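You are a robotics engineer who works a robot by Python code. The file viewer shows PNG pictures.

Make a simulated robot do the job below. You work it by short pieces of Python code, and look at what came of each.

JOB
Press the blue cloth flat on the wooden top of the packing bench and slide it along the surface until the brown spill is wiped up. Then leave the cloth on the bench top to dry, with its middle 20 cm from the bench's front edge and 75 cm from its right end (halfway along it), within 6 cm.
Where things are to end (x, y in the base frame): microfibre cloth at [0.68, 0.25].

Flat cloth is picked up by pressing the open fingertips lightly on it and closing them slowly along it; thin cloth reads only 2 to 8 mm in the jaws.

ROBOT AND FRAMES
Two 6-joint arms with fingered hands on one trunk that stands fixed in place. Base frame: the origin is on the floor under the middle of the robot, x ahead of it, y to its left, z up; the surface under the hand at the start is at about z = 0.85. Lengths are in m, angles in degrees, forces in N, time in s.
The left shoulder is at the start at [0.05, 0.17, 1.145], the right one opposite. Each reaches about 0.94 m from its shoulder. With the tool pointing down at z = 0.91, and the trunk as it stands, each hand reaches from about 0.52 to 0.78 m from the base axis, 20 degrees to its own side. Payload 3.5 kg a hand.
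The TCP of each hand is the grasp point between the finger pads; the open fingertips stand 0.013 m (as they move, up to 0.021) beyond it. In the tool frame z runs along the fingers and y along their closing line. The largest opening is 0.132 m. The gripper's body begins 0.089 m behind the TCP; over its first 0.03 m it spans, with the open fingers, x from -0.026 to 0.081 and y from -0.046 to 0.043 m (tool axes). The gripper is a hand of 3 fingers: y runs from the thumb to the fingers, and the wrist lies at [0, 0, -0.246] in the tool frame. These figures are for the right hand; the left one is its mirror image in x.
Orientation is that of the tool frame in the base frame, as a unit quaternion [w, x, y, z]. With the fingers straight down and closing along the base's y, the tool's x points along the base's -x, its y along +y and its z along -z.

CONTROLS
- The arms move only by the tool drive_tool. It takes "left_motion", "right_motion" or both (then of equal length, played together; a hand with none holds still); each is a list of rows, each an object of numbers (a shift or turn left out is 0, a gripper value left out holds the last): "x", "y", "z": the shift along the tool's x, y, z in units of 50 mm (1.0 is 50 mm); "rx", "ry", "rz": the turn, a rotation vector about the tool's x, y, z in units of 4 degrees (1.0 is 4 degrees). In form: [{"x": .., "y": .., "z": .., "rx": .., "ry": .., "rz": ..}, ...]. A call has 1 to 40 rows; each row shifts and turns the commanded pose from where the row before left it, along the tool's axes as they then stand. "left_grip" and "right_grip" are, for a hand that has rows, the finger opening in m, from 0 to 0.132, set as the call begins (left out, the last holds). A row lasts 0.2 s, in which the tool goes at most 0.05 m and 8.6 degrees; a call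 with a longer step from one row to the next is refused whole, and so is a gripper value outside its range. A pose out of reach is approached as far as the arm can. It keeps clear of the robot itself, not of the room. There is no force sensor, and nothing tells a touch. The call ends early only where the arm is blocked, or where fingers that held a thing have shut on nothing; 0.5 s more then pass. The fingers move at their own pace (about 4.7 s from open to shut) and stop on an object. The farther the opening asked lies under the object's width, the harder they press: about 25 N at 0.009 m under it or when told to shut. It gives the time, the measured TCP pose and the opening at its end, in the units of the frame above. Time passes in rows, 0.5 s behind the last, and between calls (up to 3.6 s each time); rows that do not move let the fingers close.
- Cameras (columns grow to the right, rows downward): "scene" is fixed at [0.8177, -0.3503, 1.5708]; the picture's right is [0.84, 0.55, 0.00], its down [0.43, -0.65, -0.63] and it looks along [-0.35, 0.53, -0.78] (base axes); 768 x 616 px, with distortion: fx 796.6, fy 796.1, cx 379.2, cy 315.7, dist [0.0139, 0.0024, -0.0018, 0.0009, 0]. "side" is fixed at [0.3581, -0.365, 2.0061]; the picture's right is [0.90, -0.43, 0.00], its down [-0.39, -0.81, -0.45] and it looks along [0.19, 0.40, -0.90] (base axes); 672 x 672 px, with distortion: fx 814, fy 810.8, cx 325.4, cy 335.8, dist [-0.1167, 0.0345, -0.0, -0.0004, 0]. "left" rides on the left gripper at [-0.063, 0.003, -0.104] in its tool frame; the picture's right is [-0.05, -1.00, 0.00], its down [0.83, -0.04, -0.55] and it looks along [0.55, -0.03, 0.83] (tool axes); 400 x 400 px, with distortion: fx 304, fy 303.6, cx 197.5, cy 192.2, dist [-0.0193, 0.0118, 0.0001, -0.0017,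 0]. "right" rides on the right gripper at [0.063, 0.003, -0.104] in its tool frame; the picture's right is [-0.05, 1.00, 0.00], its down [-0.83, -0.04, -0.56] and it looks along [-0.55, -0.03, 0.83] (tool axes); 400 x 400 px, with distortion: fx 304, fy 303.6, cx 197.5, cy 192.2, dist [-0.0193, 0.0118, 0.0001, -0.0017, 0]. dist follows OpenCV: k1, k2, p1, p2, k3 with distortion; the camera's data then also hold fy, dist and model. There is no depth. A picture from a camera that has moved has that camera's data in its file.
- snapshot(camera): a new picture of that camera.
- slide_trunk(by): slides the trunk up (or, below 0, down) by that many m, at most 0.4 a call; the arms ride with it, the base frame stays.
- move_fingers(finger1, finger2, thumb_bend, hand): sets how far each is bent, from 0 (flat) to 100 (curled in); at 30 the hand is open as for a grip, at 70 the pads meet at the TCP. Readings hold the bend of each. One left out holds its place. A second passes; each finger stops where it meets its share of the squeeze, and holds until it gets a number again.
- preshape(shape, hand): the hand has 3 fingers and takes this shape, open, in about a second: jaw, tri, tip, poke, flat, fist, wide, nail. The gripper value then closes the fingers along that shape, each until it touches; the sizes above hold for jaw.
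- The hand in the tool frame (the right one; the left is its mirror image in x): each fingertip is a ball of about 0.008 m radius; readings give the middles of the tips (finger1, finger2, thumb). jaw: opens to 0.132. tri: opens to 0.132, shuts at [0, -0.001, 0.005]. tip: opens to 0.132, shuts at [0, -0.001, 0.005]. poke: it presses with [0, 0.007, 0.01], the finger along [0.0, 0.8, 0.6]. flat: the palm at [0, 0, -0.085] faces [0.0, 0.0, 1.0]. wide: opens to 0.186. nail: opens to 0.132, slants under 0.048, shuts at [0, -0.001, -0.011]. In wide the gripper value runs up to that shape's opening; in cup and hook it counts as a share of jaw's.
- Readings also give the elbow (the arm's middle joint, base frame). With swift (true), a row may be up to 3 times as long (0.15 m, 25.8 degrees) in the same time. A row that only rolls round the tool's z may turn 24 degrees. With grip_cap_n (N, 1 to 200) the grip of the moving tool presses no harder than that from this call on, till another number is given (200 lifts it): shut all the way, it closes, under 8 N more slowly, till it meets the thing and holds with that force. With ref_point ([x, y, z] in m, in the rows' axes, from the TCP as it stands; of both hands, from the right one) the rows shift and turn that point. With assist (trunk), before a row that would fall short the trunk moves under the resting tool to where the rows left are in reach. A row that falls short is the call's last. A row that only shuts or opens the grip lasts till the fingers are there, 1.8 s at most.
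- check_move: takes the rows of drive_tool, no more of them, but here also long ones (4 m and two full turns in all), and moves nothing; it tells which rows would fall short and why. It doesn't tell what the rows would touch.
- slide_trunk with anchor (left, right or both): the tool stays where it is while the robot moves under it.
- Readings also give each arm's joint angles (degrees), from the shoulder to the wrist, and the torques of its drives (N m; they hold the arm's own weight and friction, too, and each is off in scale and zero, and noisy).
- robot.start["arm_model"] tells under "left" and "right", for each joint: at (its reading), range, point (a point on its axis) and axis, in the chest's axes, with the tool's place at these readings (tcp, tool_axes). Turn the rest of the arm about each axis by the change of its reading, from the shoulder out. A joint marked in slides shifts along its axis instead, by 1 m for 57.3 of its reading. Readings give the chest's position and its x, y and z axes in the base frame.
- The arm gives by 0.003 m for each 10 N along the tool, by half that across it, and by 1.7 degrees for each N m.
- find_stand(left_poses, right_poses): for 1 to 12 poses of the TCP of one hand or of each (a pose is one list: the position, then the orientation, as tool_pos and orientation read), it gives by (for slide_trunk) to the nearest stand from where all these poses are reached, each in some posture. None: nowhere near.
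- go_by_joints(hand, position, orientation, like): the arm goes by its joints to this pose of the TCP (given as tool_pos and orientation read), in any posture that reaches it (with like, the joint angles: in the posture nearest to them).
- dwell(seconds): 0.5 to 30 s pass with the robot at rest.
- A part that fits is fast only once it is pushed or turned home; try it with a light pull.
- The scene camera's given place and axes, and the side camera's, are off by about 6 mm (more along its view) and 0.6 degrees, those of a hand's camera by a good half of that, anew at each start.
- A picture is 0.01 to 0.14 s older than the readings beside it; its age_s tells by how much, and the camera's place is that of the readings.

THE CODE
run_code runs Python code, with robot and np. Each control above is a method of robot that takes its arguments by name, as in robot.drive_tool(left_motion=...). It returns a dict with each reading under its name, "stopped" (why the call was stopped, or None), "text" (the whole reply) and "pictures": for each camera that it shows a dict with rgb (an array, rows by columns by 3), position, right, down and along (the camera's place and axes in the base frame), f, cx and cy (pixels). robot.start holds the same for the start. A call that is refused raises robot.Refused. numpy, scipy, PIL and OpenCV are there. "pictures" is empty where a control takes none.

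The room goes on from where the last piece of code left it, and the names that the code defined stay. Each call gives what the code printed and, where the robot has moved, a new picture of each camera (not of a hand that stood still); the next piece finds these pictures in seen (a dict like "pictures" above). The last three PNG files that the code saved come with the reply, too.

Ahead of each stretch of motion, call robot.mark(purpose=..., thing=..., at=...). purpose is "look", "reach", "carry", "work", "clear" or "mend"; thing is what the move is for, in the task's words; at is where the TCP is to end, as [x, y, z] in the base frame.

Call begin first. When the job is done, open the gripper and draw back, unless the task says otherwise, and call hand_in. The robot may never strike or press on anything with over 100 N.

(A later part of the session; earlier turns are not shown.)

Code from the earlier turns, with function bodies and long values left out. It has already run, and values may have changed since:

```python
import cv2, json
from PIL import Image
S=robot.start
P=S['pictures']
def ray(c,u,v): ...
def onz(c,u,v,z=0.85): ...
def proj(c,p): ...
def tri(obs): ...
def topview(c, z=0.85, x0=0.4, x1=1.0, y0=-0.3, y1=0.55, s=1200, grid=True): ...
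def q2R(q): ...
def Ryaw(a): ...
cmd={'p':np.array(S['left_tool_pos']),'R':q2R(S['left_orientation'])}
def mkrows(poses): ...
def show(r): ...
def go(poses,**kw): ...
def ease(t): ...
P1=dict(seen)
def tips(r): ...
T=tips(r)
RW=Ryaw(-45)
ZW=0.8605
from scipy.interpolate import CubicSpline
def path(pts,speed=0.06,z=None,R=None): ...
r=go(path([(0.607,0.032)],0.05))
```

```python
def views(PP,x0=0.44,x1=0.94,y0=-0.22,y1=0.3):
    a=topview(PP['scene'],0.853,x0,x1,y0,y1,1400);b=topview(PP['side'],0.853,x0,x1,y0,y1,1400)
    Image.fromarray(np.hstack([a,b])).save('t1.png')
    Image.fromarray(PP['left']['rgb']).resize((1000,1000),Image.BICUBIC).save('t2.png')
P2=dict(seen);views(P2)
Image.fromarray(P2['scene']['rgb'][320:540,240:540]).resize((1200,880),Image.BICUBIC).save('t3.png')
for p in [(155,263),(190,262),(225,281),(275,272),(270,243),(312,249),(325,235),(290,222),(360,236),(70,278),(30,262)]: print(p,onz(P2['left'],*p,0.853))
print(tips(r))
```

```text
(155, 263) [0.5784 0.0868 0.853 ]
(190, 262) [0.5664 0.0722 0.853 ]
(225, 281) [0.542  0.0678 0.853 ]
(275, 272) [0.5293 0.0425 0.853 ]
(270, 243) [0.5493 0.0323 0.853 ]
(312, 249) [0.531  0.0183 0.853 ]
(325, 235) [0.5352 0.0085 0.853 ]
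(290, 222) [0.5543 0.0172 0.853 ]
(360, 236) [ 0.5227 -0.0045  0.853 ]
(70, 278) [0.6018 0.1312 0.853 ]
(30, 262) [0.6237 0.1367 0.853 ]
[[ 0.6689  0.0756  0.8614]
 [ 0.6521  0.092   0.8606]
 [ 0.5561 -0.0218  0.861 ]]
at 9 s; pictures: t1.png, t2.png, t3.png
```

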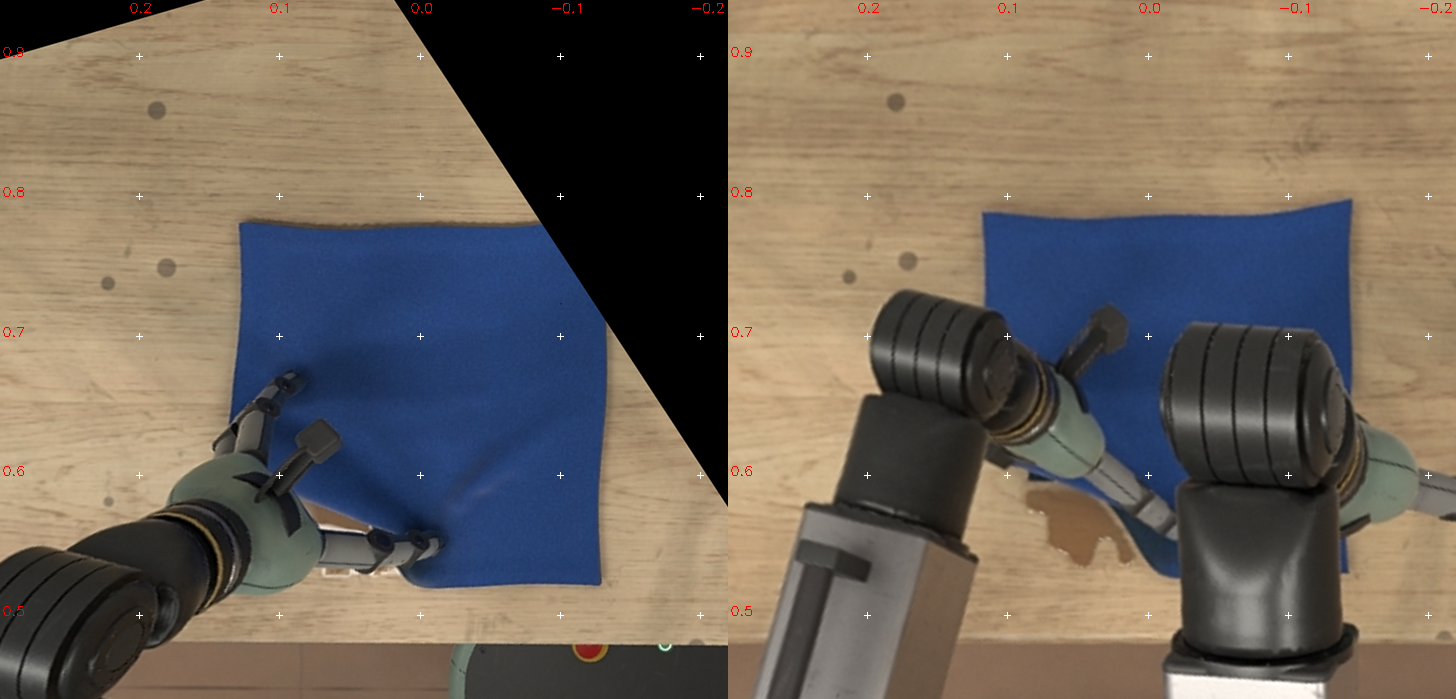

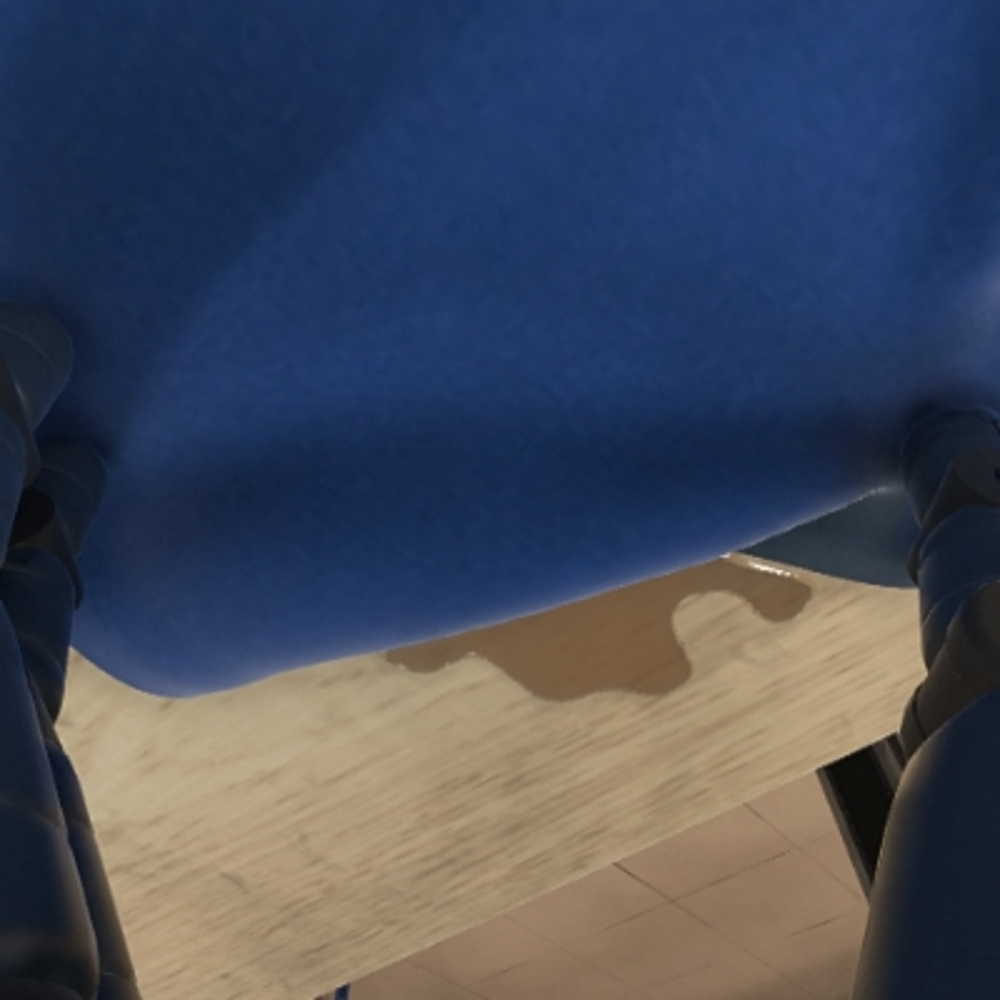

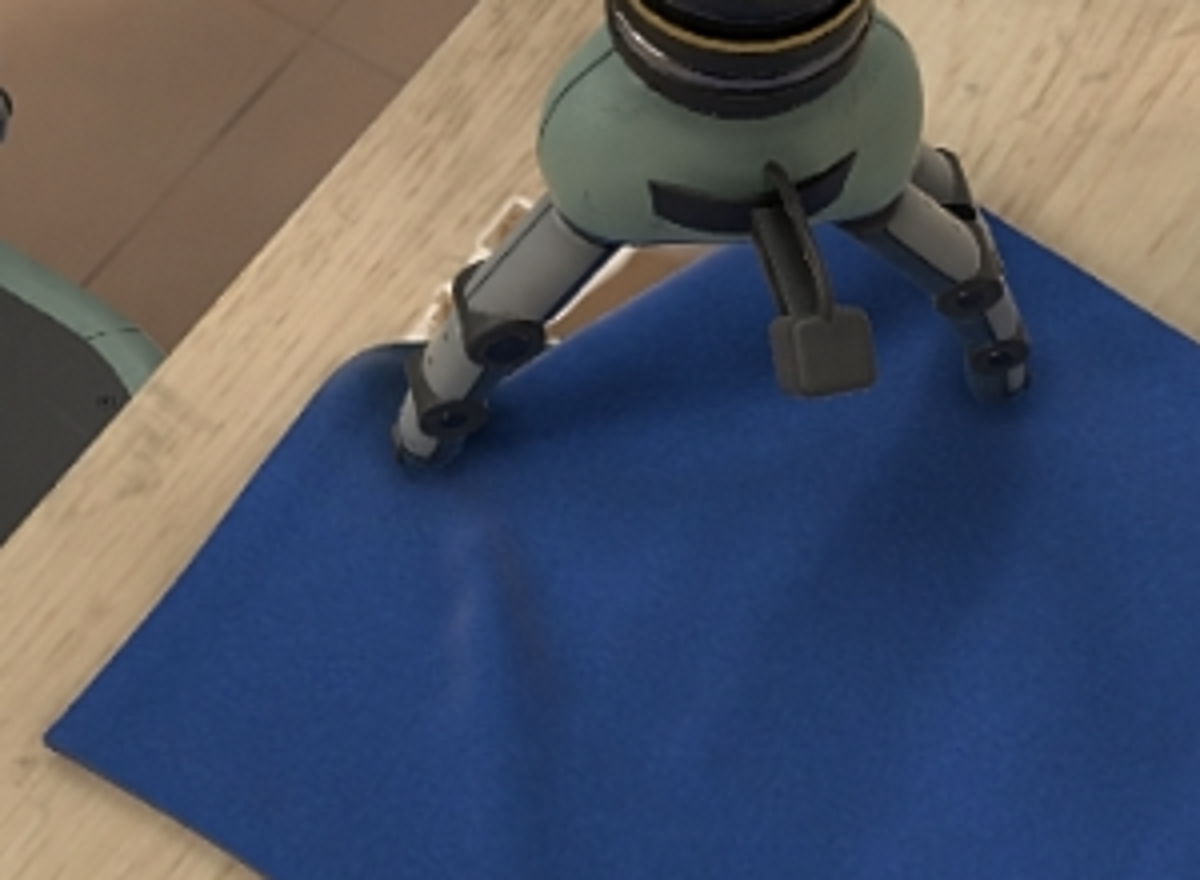

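```python
robot.mark(purpose='work',thing='brown spill',at=[0.594,0.135,0.864])
r=go(path([(0.596,0.065),(0.594,0.10),(0.594,0.135)],0.04))
P3={k:robot.snapshot(camera=k)['pictures'][k] for k in ('scene','side','left')}
views(P3,y0=-0.15,y1=0.37)
```

```text
stopped None cmd [0.594  0.135  0.8605]
  clock 12.8
  left_tool_pos [0.5934, 0.134, 0.8652]
  left_orientation [0.002, 0.381, 0.924, 0.001]
  left_width 0.1314
  left_bend [29.0, 30.0, 30.0]
  left_fingertips [[-0.0119, 0.0752, 0.0048], [0.0115, 0.0742, 0.005], [-0.0005, -0.0742, 0.0042]]
  left_joint angles [-3.9, 86.5, 0.0, 7.2, 0.0, -86.3, 49.1]
  left_joint torques [2.93, 10.88, 2.11, -1.25, -1.09, -0.12, 0.15]
  chest position [-0.0005, -0.0011, 1.144]
at 13 s; pictures: scene, left, side, t1.png, t2.png
```

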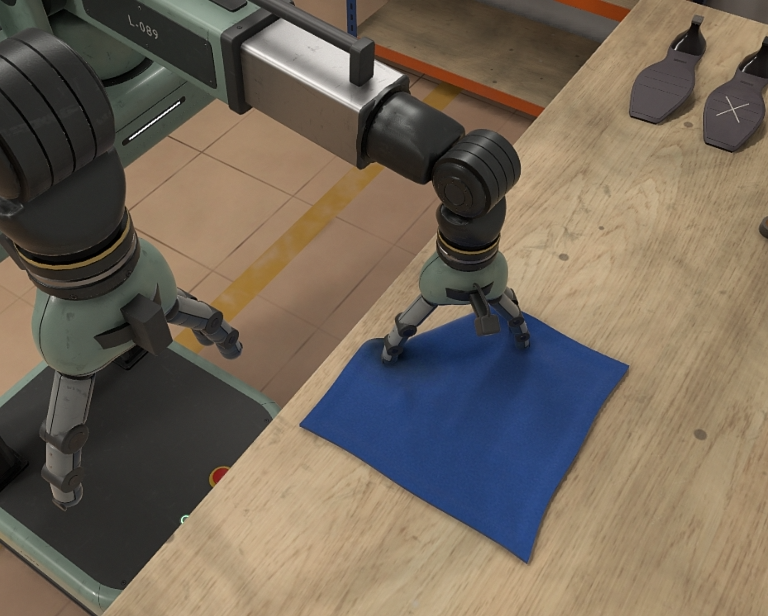

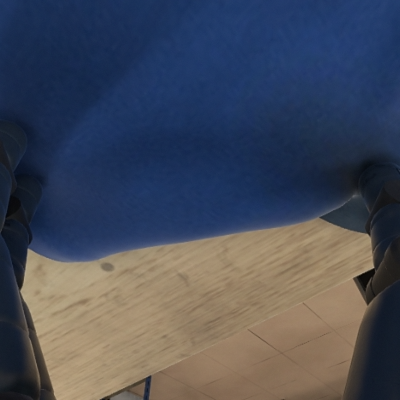

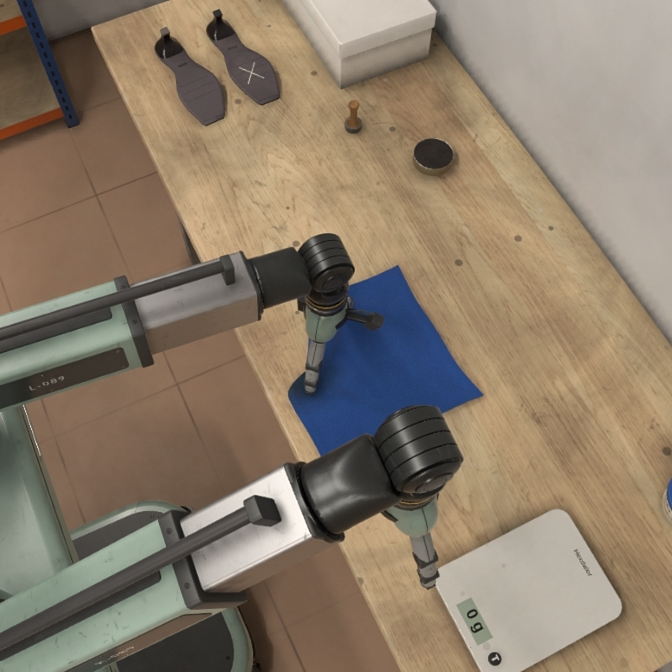

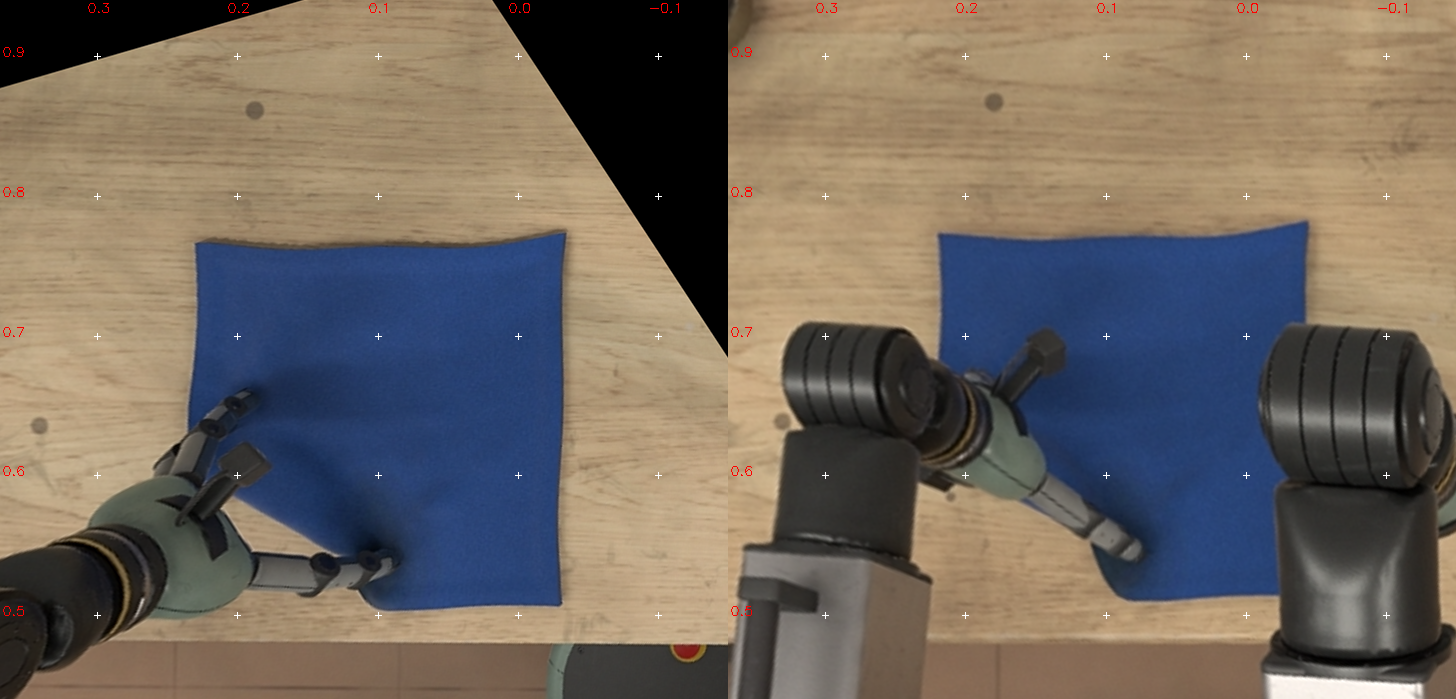

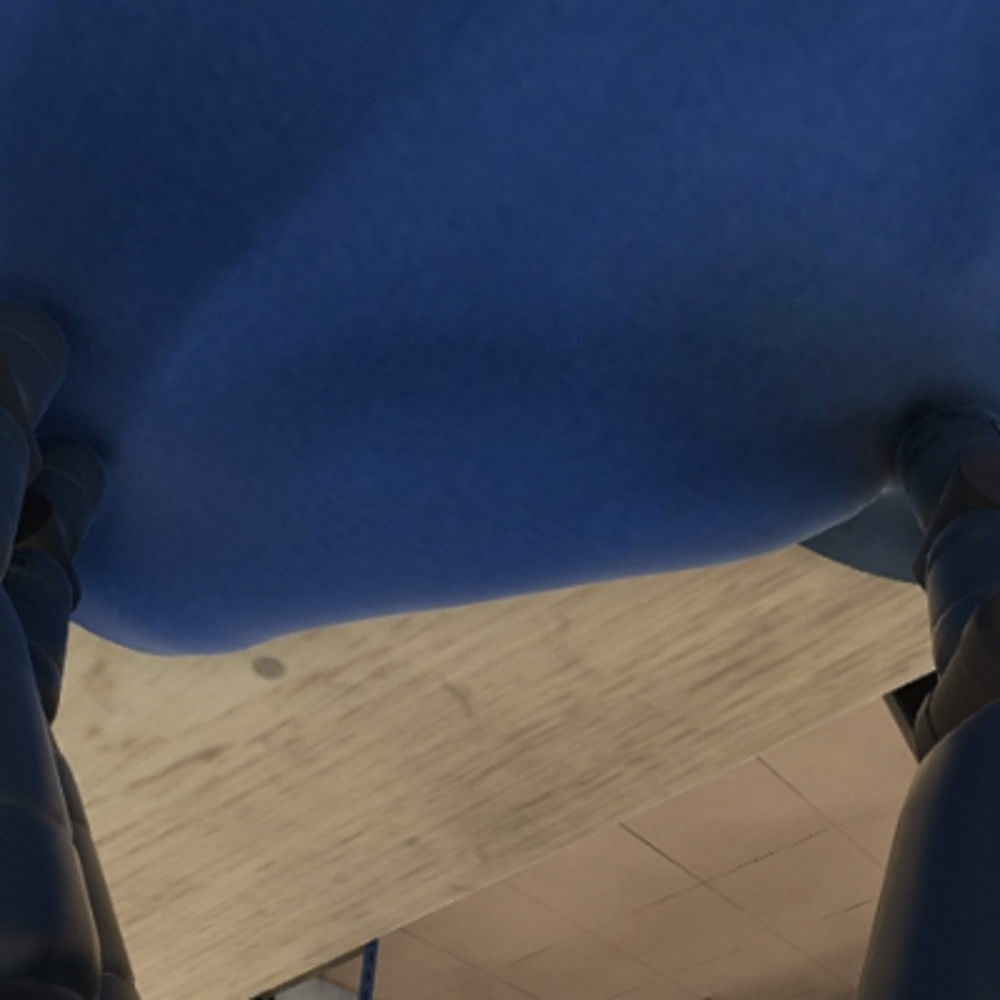

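```python
robot.mark(purpose='work',thing='brown spill',at=[0.594,0.30,0.864])
r=go(path([(0.594,0.30)],0.045))
P4={k:robot.snapshot(camera=k)['pictures'][k] for k in ('scene','side','left')}
views(P4,y0=-0.08,y1=0.44)
```

```text
stopped None cmd [0.594  0.3    0.8605]
  clock 17.5
  left_tool_pos [0.5933, 0.298, 0.8654]
  left_orientation [0.001, 0.382, 0.924, 0.001]
  left_width 0.132
  left_bend [30.0, 30.0, 30.0]
  left_fingertips [[-0.0117, 0.0734, 0.0047], [0.0115, 0.0742, 0.005], [-0.0005, -0.0742, 0.0042]]
  left_joint angles [13.3, 86.6, 0.0, 7.9, 0.0, -86.4, 31.9]
  left_joint torques [3.15, 10.98, 1.86, -0.06, -1.0, -0.08, 0.08]
  chest position [-0.0004, -0.001, 1.144]
at 17 s; pictures: scene, left, side, t1.png, t2.png
```

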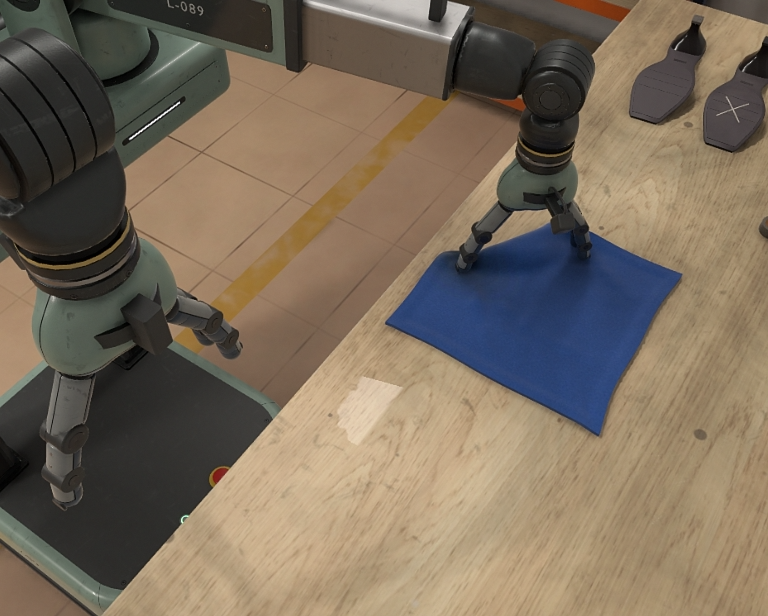

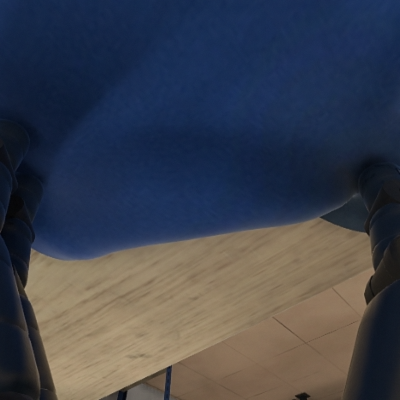

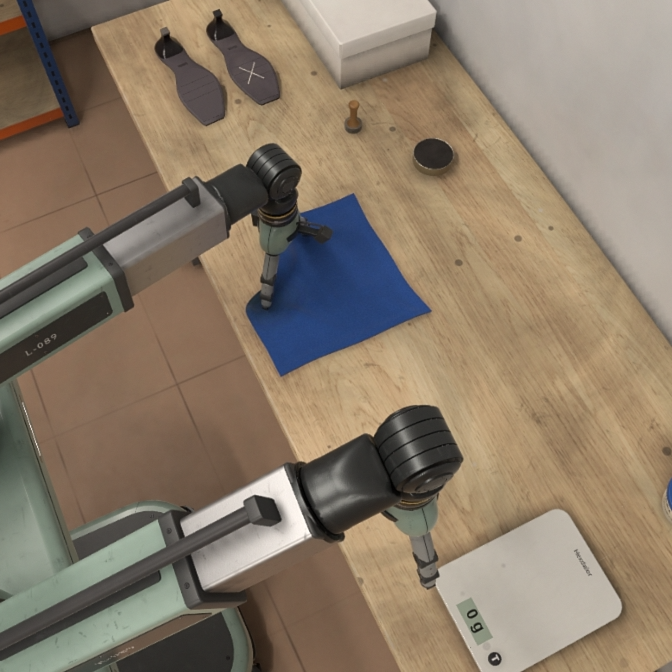

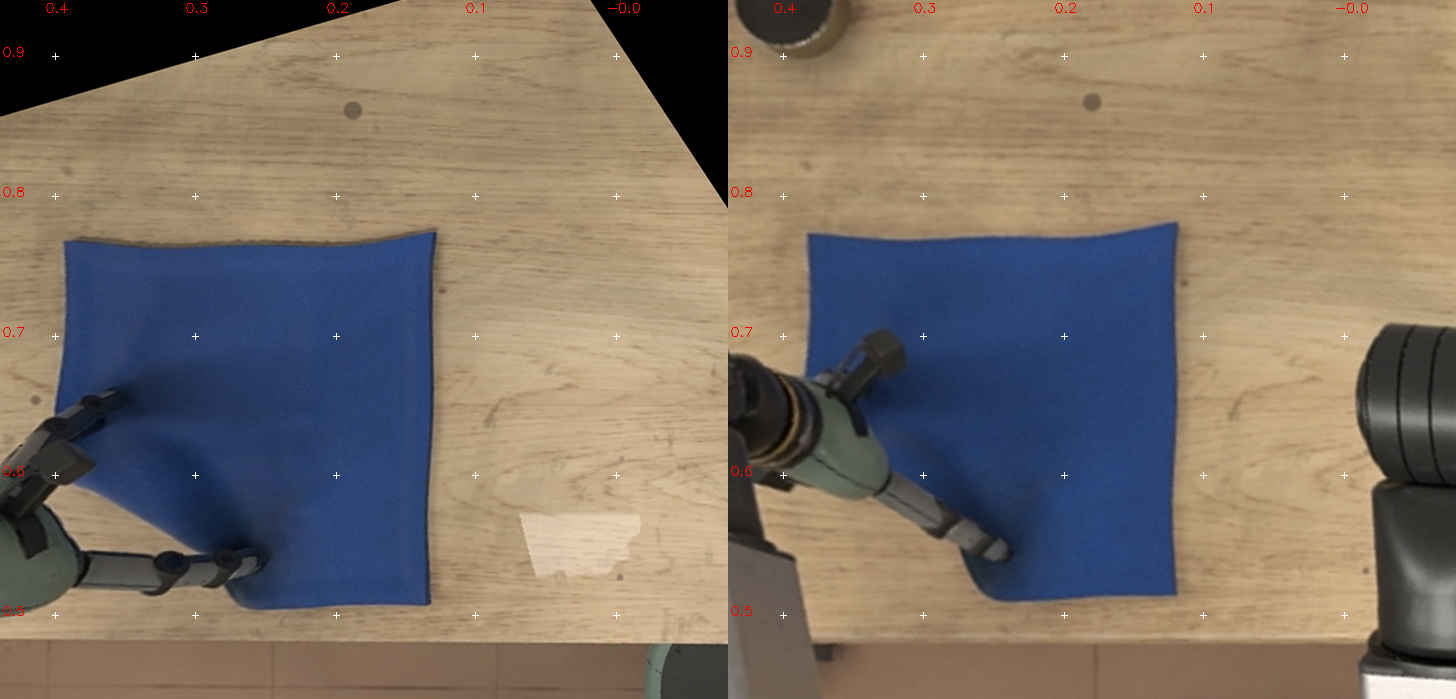

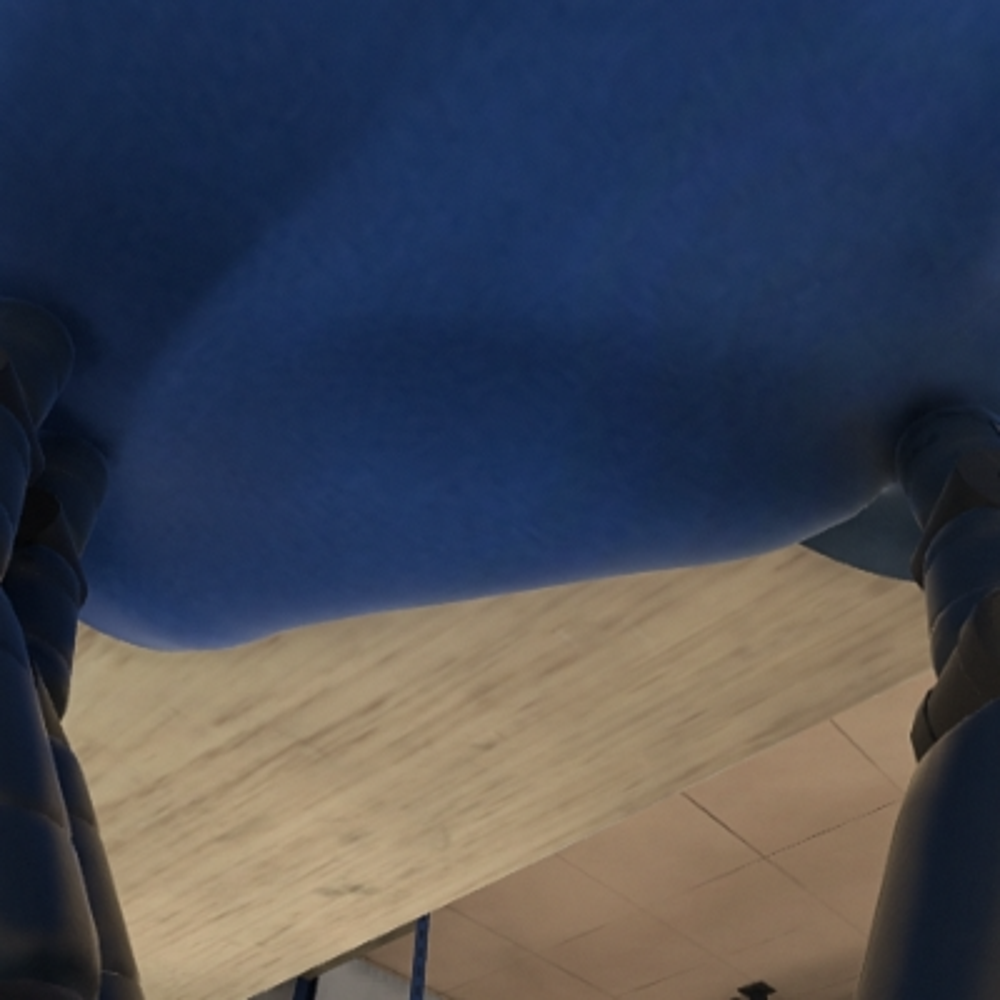

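```python
def avg(cam,n=4):
    cs=[robot.snapshot(camera=cam) for _ in range(n)]
    print([c.get('clock') for c in cs])
    c=dict(cs[-1]['pictures'][cam]);c['rgb']=np.mean([x['pictures'][cam]['rgb'] for x in cs],0).round().astype('u1');return c
A={k:avg(k,2) for k in ('scene','side')}
def enh(c):
    t=topview(c,0.853,0.47,0.68,-0.08,0.16,2500,grid=False)
    f=cv2.GaussianBlur(t.astype('f4'),(0,0),3)
    ratio=f[...,2]/np.maximum(f[...,0],1);m=np.median(ratio)
    e=np.clip(128+(ratio-m)*1200,0,255).astype('u1')
    return np.hstack([t,np.dstack([e]*3)])
Image.fromarray(np.vstack([enh(A['scene']),enh(A['side'])])).save('t1.png')
Image.fromarray(np.vstack([enh(P['scene']),enh(P1['side'])])).save('t2.png')
```

```text
[None, None]
[None, None]
at 17 s; pictures: t1.png, t2.png
```

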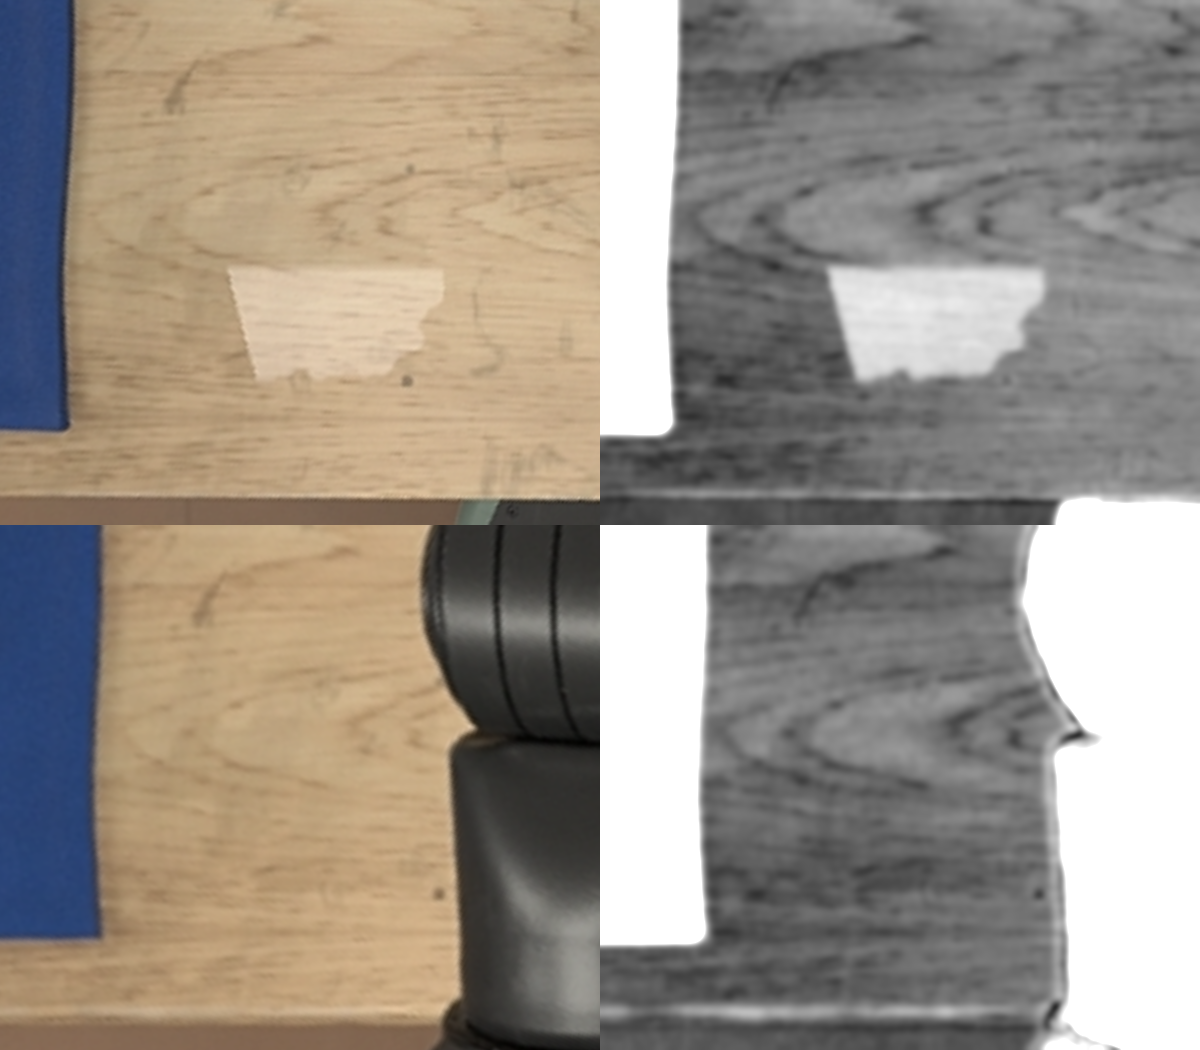

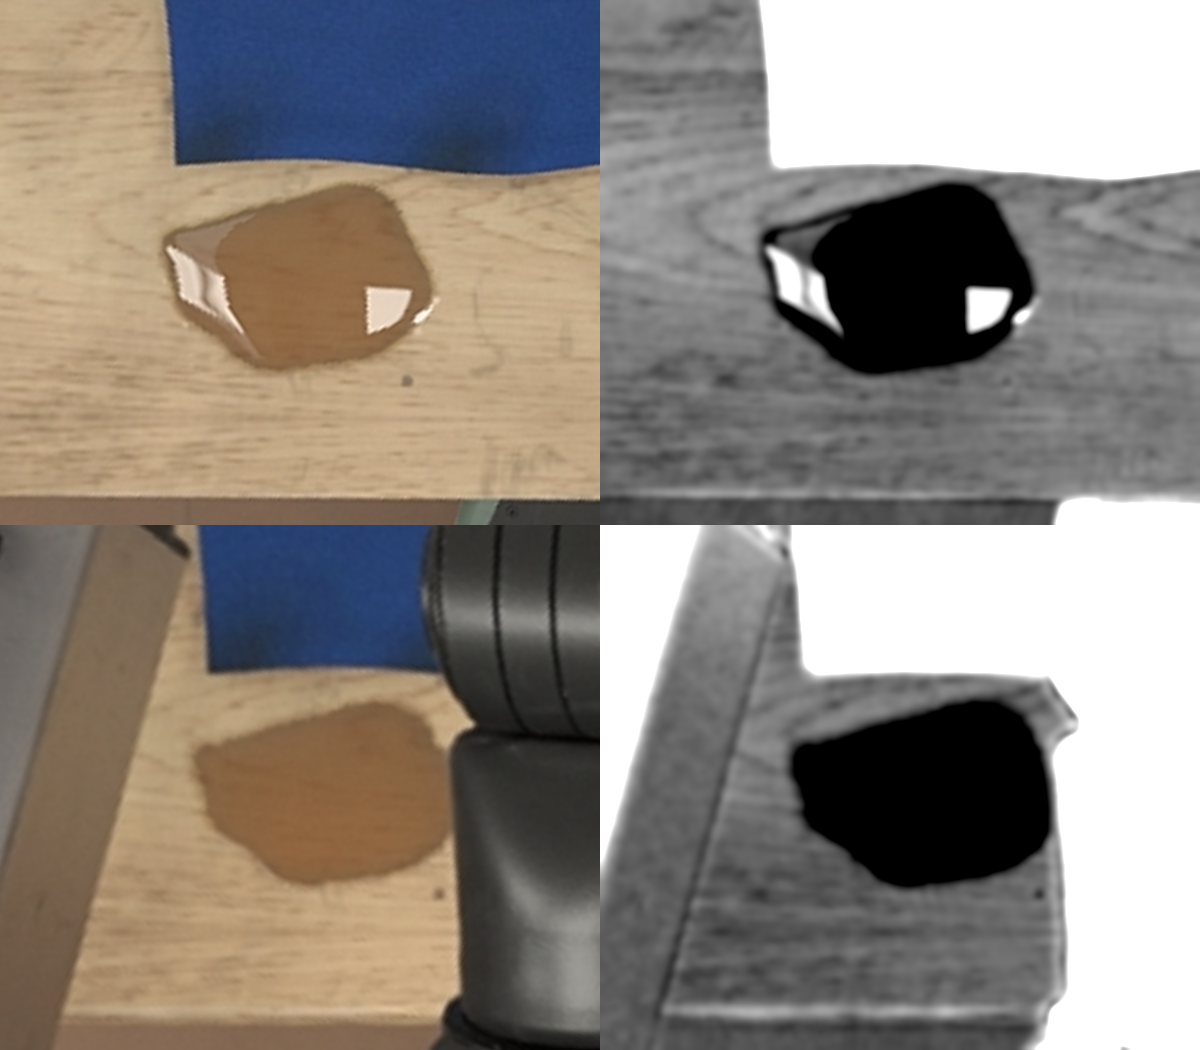

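```python
def sheen(c):
    t=topview(c,0.853,0.47,0.68,-0.08,0.16,2500,grid=False).astype(float)
    return t[285:350,270:390].mean((0,1))/t[400:450,270:390].mean((0,1))
print('sheen',sheen(A['scene']))
robot.mark(purpose='mend',thing='blue cloth',at=[0.615,0.333,0.864])
ps=path([(0.590,0.33),(0.581,0.356),(0.583,0.362),(0.592,0.355),(0.615,0.333)],0.05)
r=go(ps)
P5={k:robot.snapshot(camera=k)['pictures'][k] for k in ('scene','side','left')}
views(P5,y0=-0.05,y1=0.47)
print('sheen',sheen(P5['scene']))
```

```text
sheen [1.1152 1.1668 1.259 ]
stopped None cmd [0.615  0.333  0.8605]
  clock 20.5
  left_tool_pos [0.6127, 0.3323, 0.8655]
  left_orientation [-0.001, 0.38, 0.925, 0.002]
  left_width 0.1322
  left_bend [29.0, 29.0, 30.0]
  left_fingertips [[-0.0123, 0.0755, 0.0056], [0.0118, 0.0745, 0.0048], [-0.0005, -0.0742, 0.0042]]
  left_joint angles [16.0, 86.7, 0.0, 9.6, -0.2, -86.7, 29.2]
  left_joint torques [-1.2, 11.74, 2.34, 1.57, 0.62, 0.36, 0.03]
  chest position [-0.0007, -0.0006, 1.144]
sheen [1.0938 1.1371 1.2126]
at 21 s; pictures: scene, left, side, t1.png, t2.png
```

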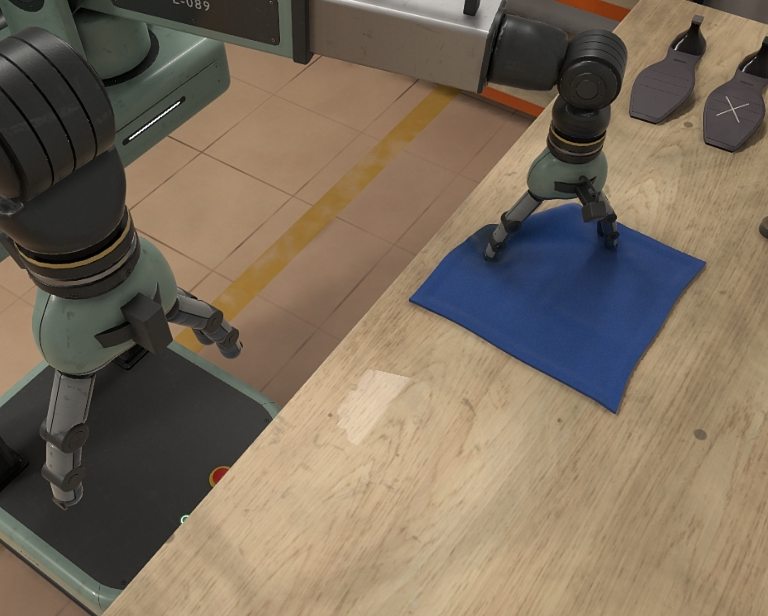

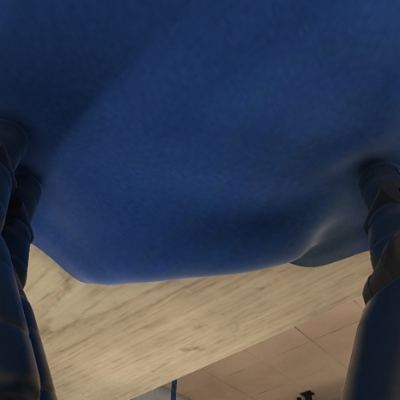

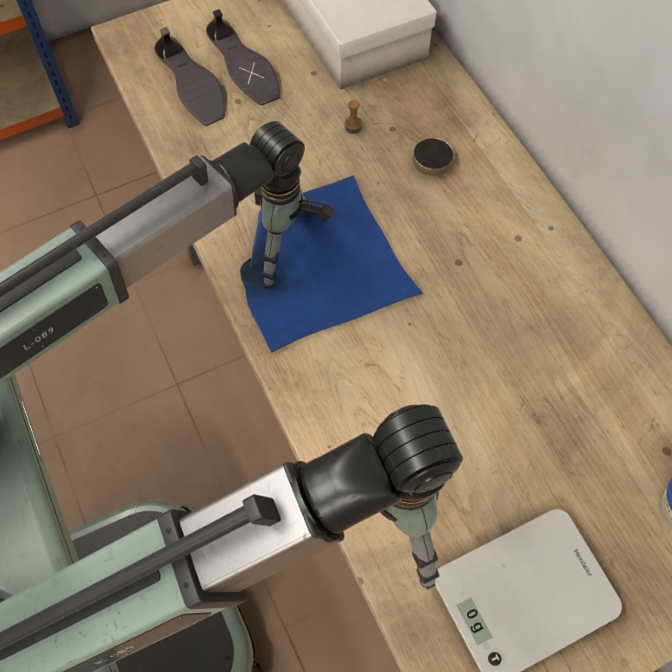

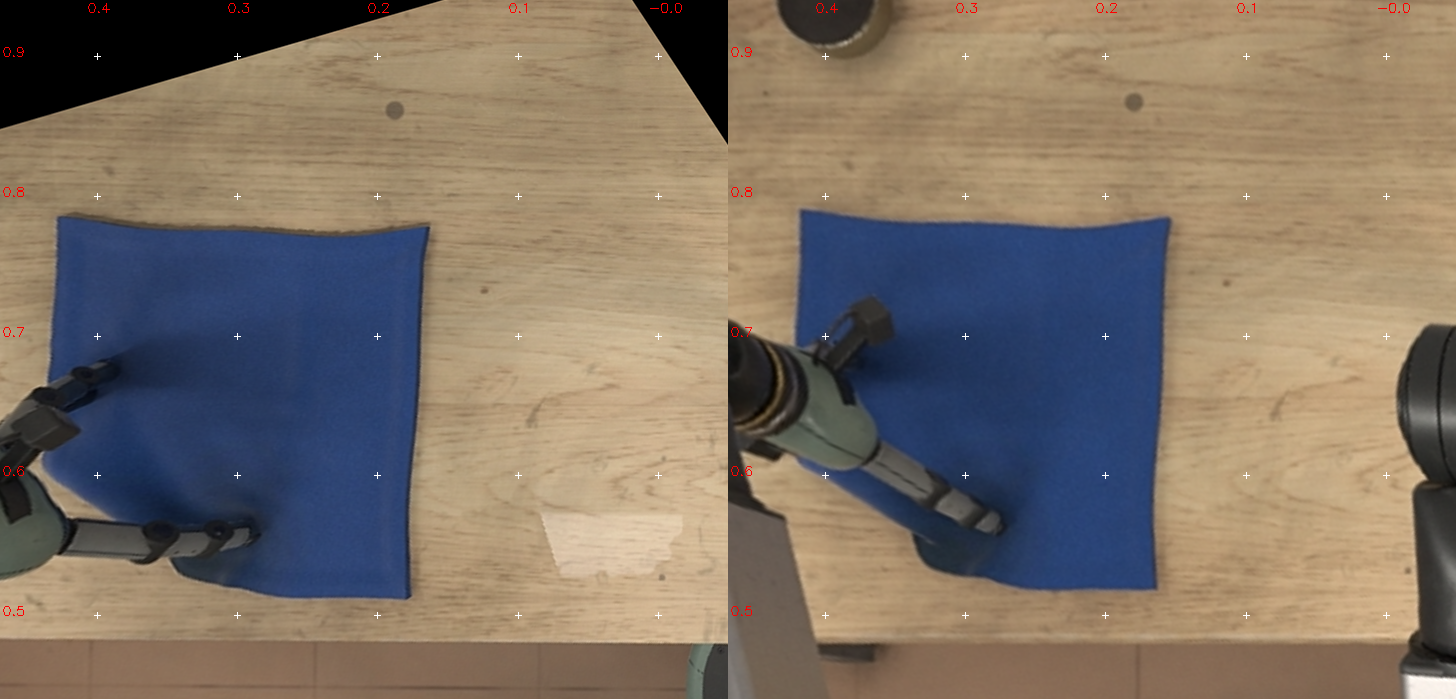

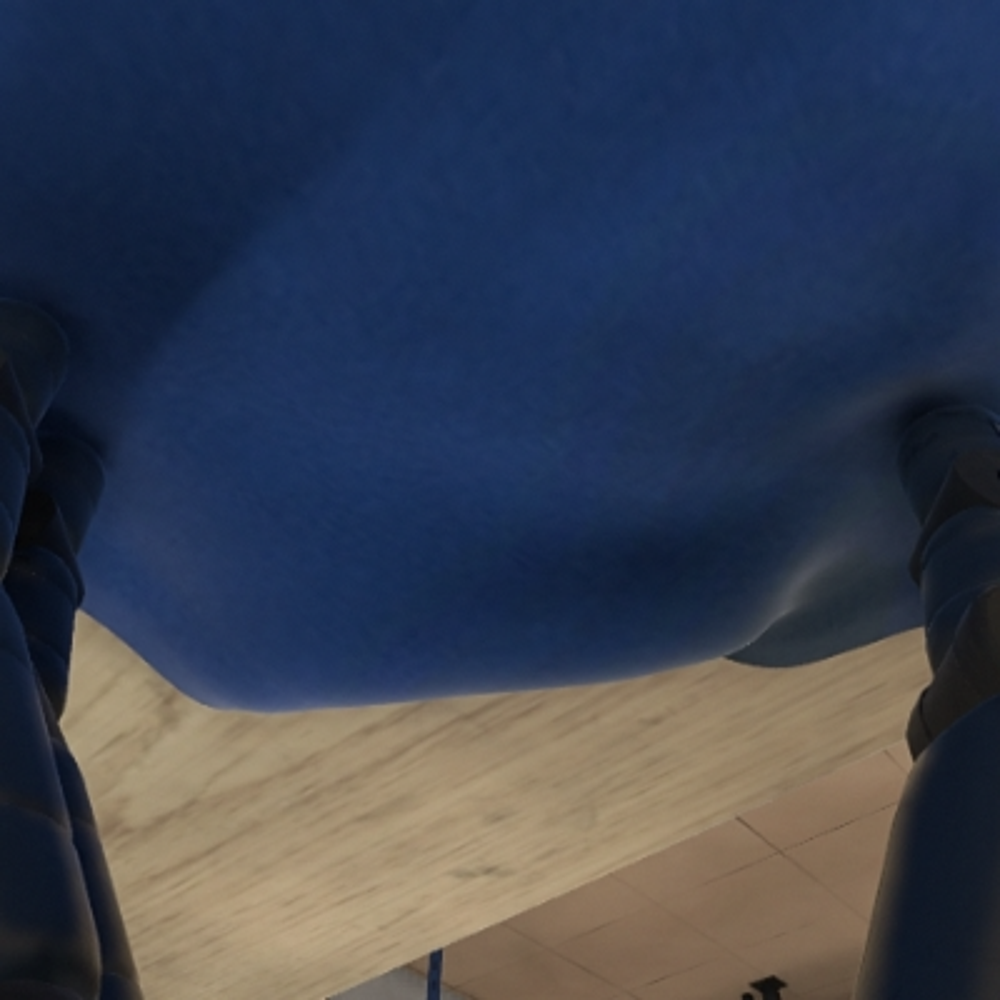

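```python
robot.mark(purpose='carry',thing='blue cloth',at=[0.657,0.286,0.864])
r=go(path([(0.659,0.286)],0.05))
P6={k:robot.snapshot(camera=k)['pictures'][k] for k in ('scene','side','left')}
views(P6,y0=-0.05,y1=0.47)
print('sheen',sheen(P6['scene']))
```

```text
stopped None cmd [0.659  0.286  0.8605]
  clock 22.8
  left_tool_pos [0.6577, 0.2865, 0.8643]
  left_orientation [-0.001, 0.381, 0.925, 0.002]
  left_width 0.1303
  left_bend [30.0, 31.0, 30.0]
  left_fingertips [[-0.0117, 0.0736, 0.0053], [0.0124, 0.0727, 0.0047], [0.0003, -0.074, 0.0053]]
  left_joint angles [10.8, 86.9, 0.0, 11.5, -0.2, -87.0, 34.4]
  left_joint torques [-1.58, 12.89, 1.94, 0.91, 0.69, 0.3, 0.15]
  chest position [-0.0007, -0.0007, 1.1442]
sheen [1.0854 1.1231 1.1954]
at 23 s; pictures: scene, left, side, t1.png, t2.png
```

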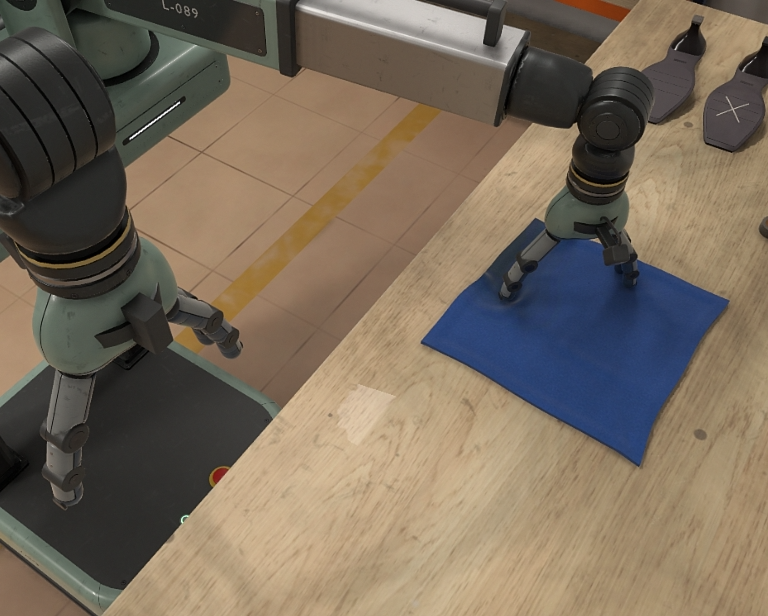

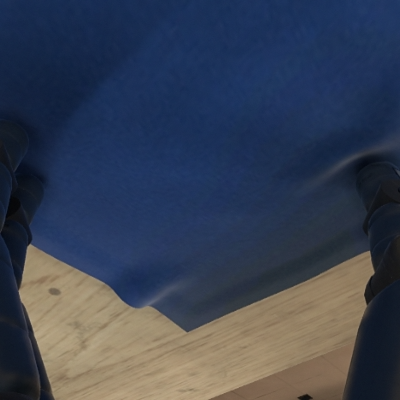

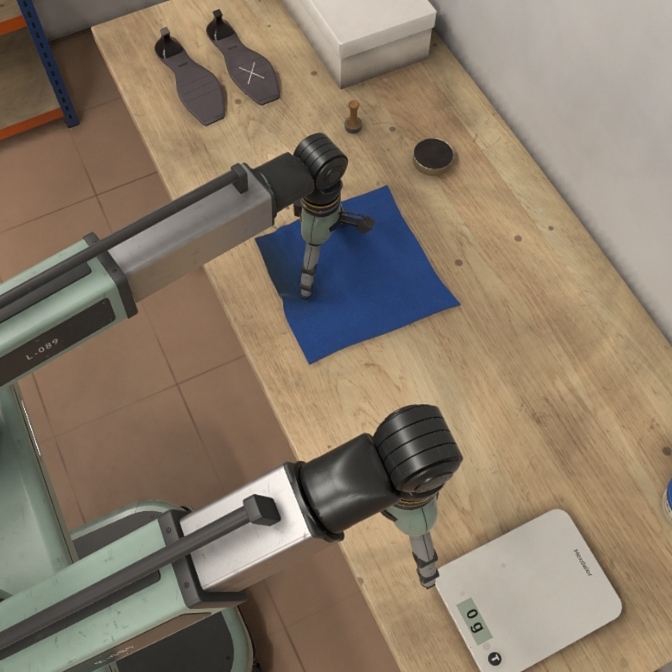

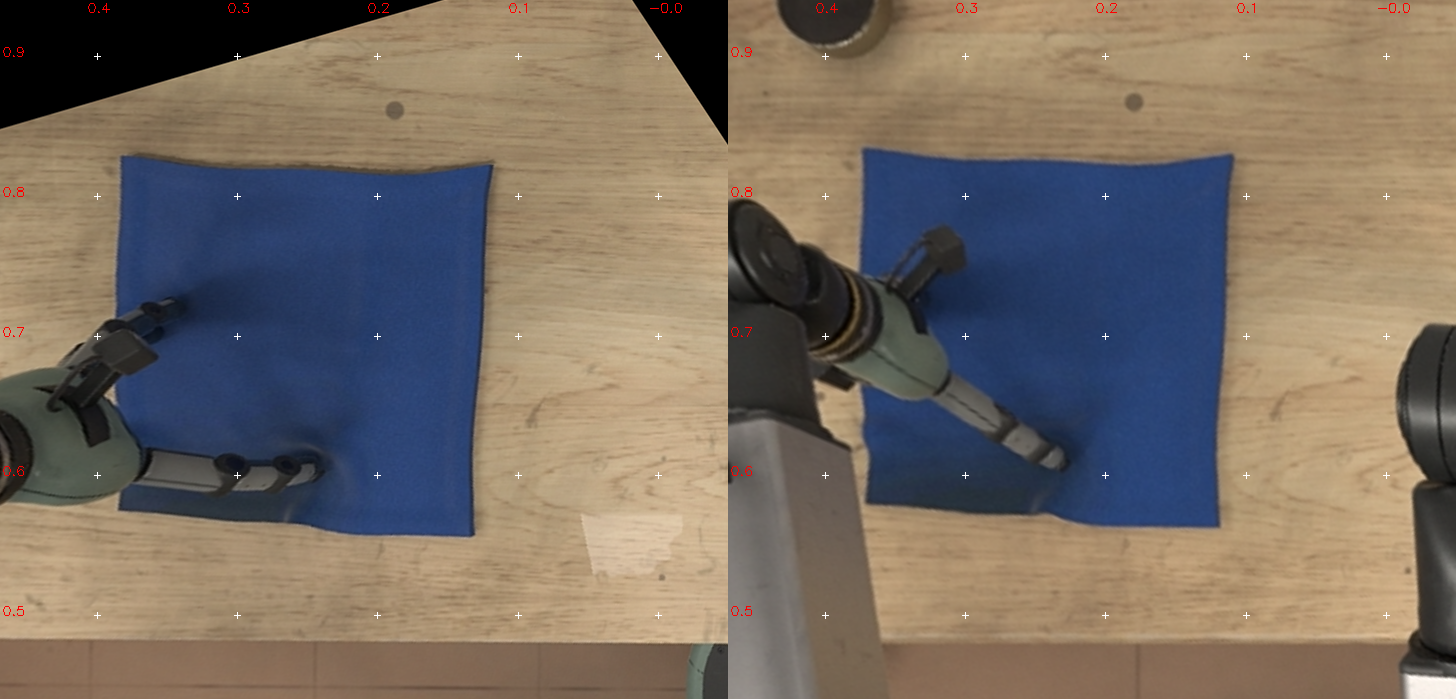

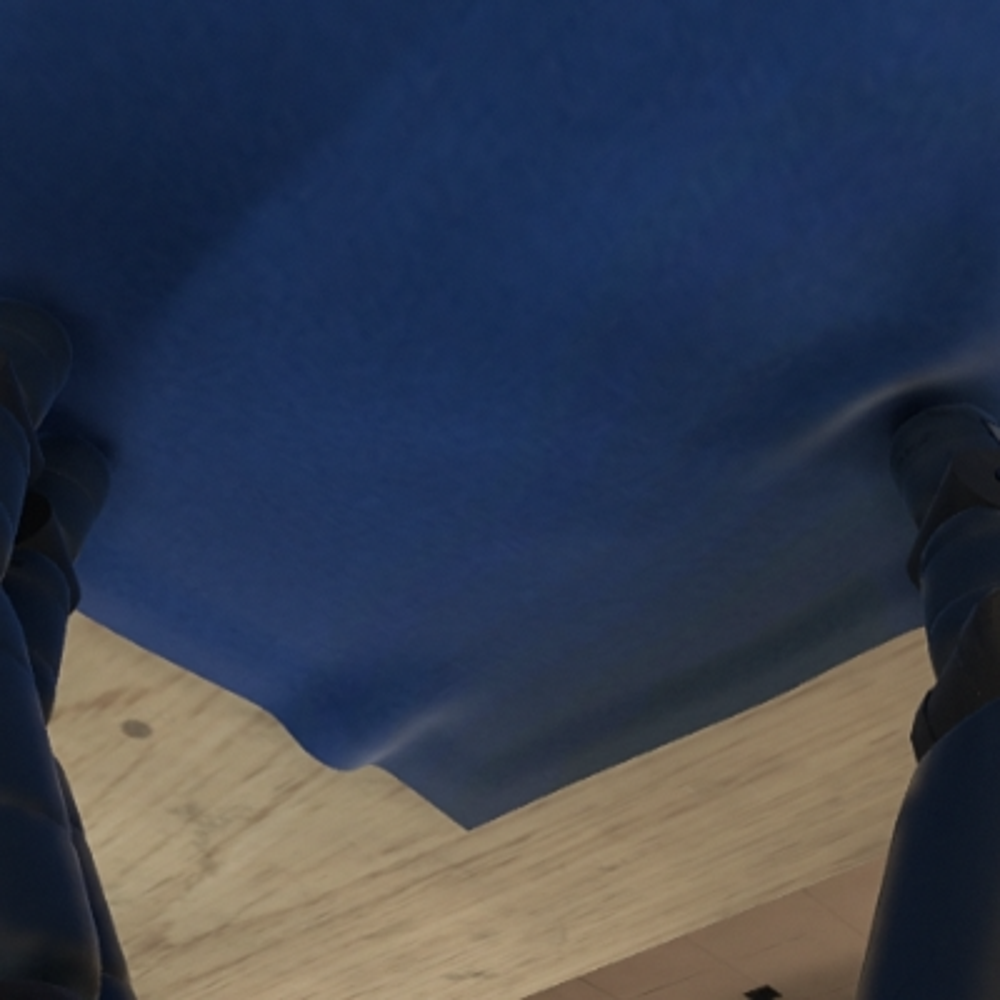

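```python
robot.mark(purpose='clear',thing='blue cloth',at=[0.61,0.30,1.03])
p0=cmd['p'].copy();p3=np.array([0.61,0.30,1.03]);c1=p0+[0,0,0.07];c2=p3+[0.03,-0.01,-0.04]
ps=[]
for i in range(1,10):
    s=ease(i/9);ps.append(((1-s)**3*p0+3*(1-s)**2*s*c1+3*(1-s)*s*s*c2+s**3*p3,RW))
r=go(ps)
P7={k:robot.snapshot(camera=k)['pictures'][k] for k in ('scene','side','left','right')}
views(P7,y0=-0.08,y1=0.44)
print('sheen',sheen(P7['scene']))
for k in ('scene','side'):
    t=topview(P7[k],0.855,0.44,0.94,-0.05,0.47,1000,grid=False).astype(int)
    m=((t[...,2]-t[...,0])>10)&(t[...,2]>t[...,1])
    n,lab,st,ce=cv2.connectedComponentsWithStats(m.astype('u1'));i=1+np.argmax(st[1:,4])
    print(k,'middle',0.94-ce[i][1]/1000,0.47-ce[i][0]/1000,'size',st[i,2:4]/1000,'area',st[i,4]/1e6)
Image.fromarray(P7['right']['rgb']).resize((1000,1000),Image.BICUBIC).save('t2.png')
```

```text
stopped None cmd [0.61 0.3  1.03]
  clock 25.2
  left_tool_pos [0.6099, 0.2987, 1.0315]
  left_orientation [-0.001, 0.381, 0.925, 0.0]
  left_width 0.1307
  left_bend [30.0, 30.0, 31.0]
  left_fingertips [[-0.0117, 0.0736, 0.0053], [0.0122, 0.0741, 0.0043], [0.0001, -0.0758, 0.0045]]
  left_joint angles [12.9, 103.0, 0.0, 9.7, 0.0, -103.1, 32.3]
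  left_joint torques [0.54, 16.64, 1.87, 6.01, -0.2, -0.23, 0.07]
  chest position [-0.0002, -0.0008, 1.1447]
sheen [1.0046 1.0201 1.0391]
scene middle 0.6950528272680365 0.2543010441011321 size [0.273 0.272] area 0.065894
side middle 0.7014856253068237 0.24248626963672062 size [0.27  0.271] area 0.065184
at 25 s; pictures: scene, left, side, t1.png, t2.png
```

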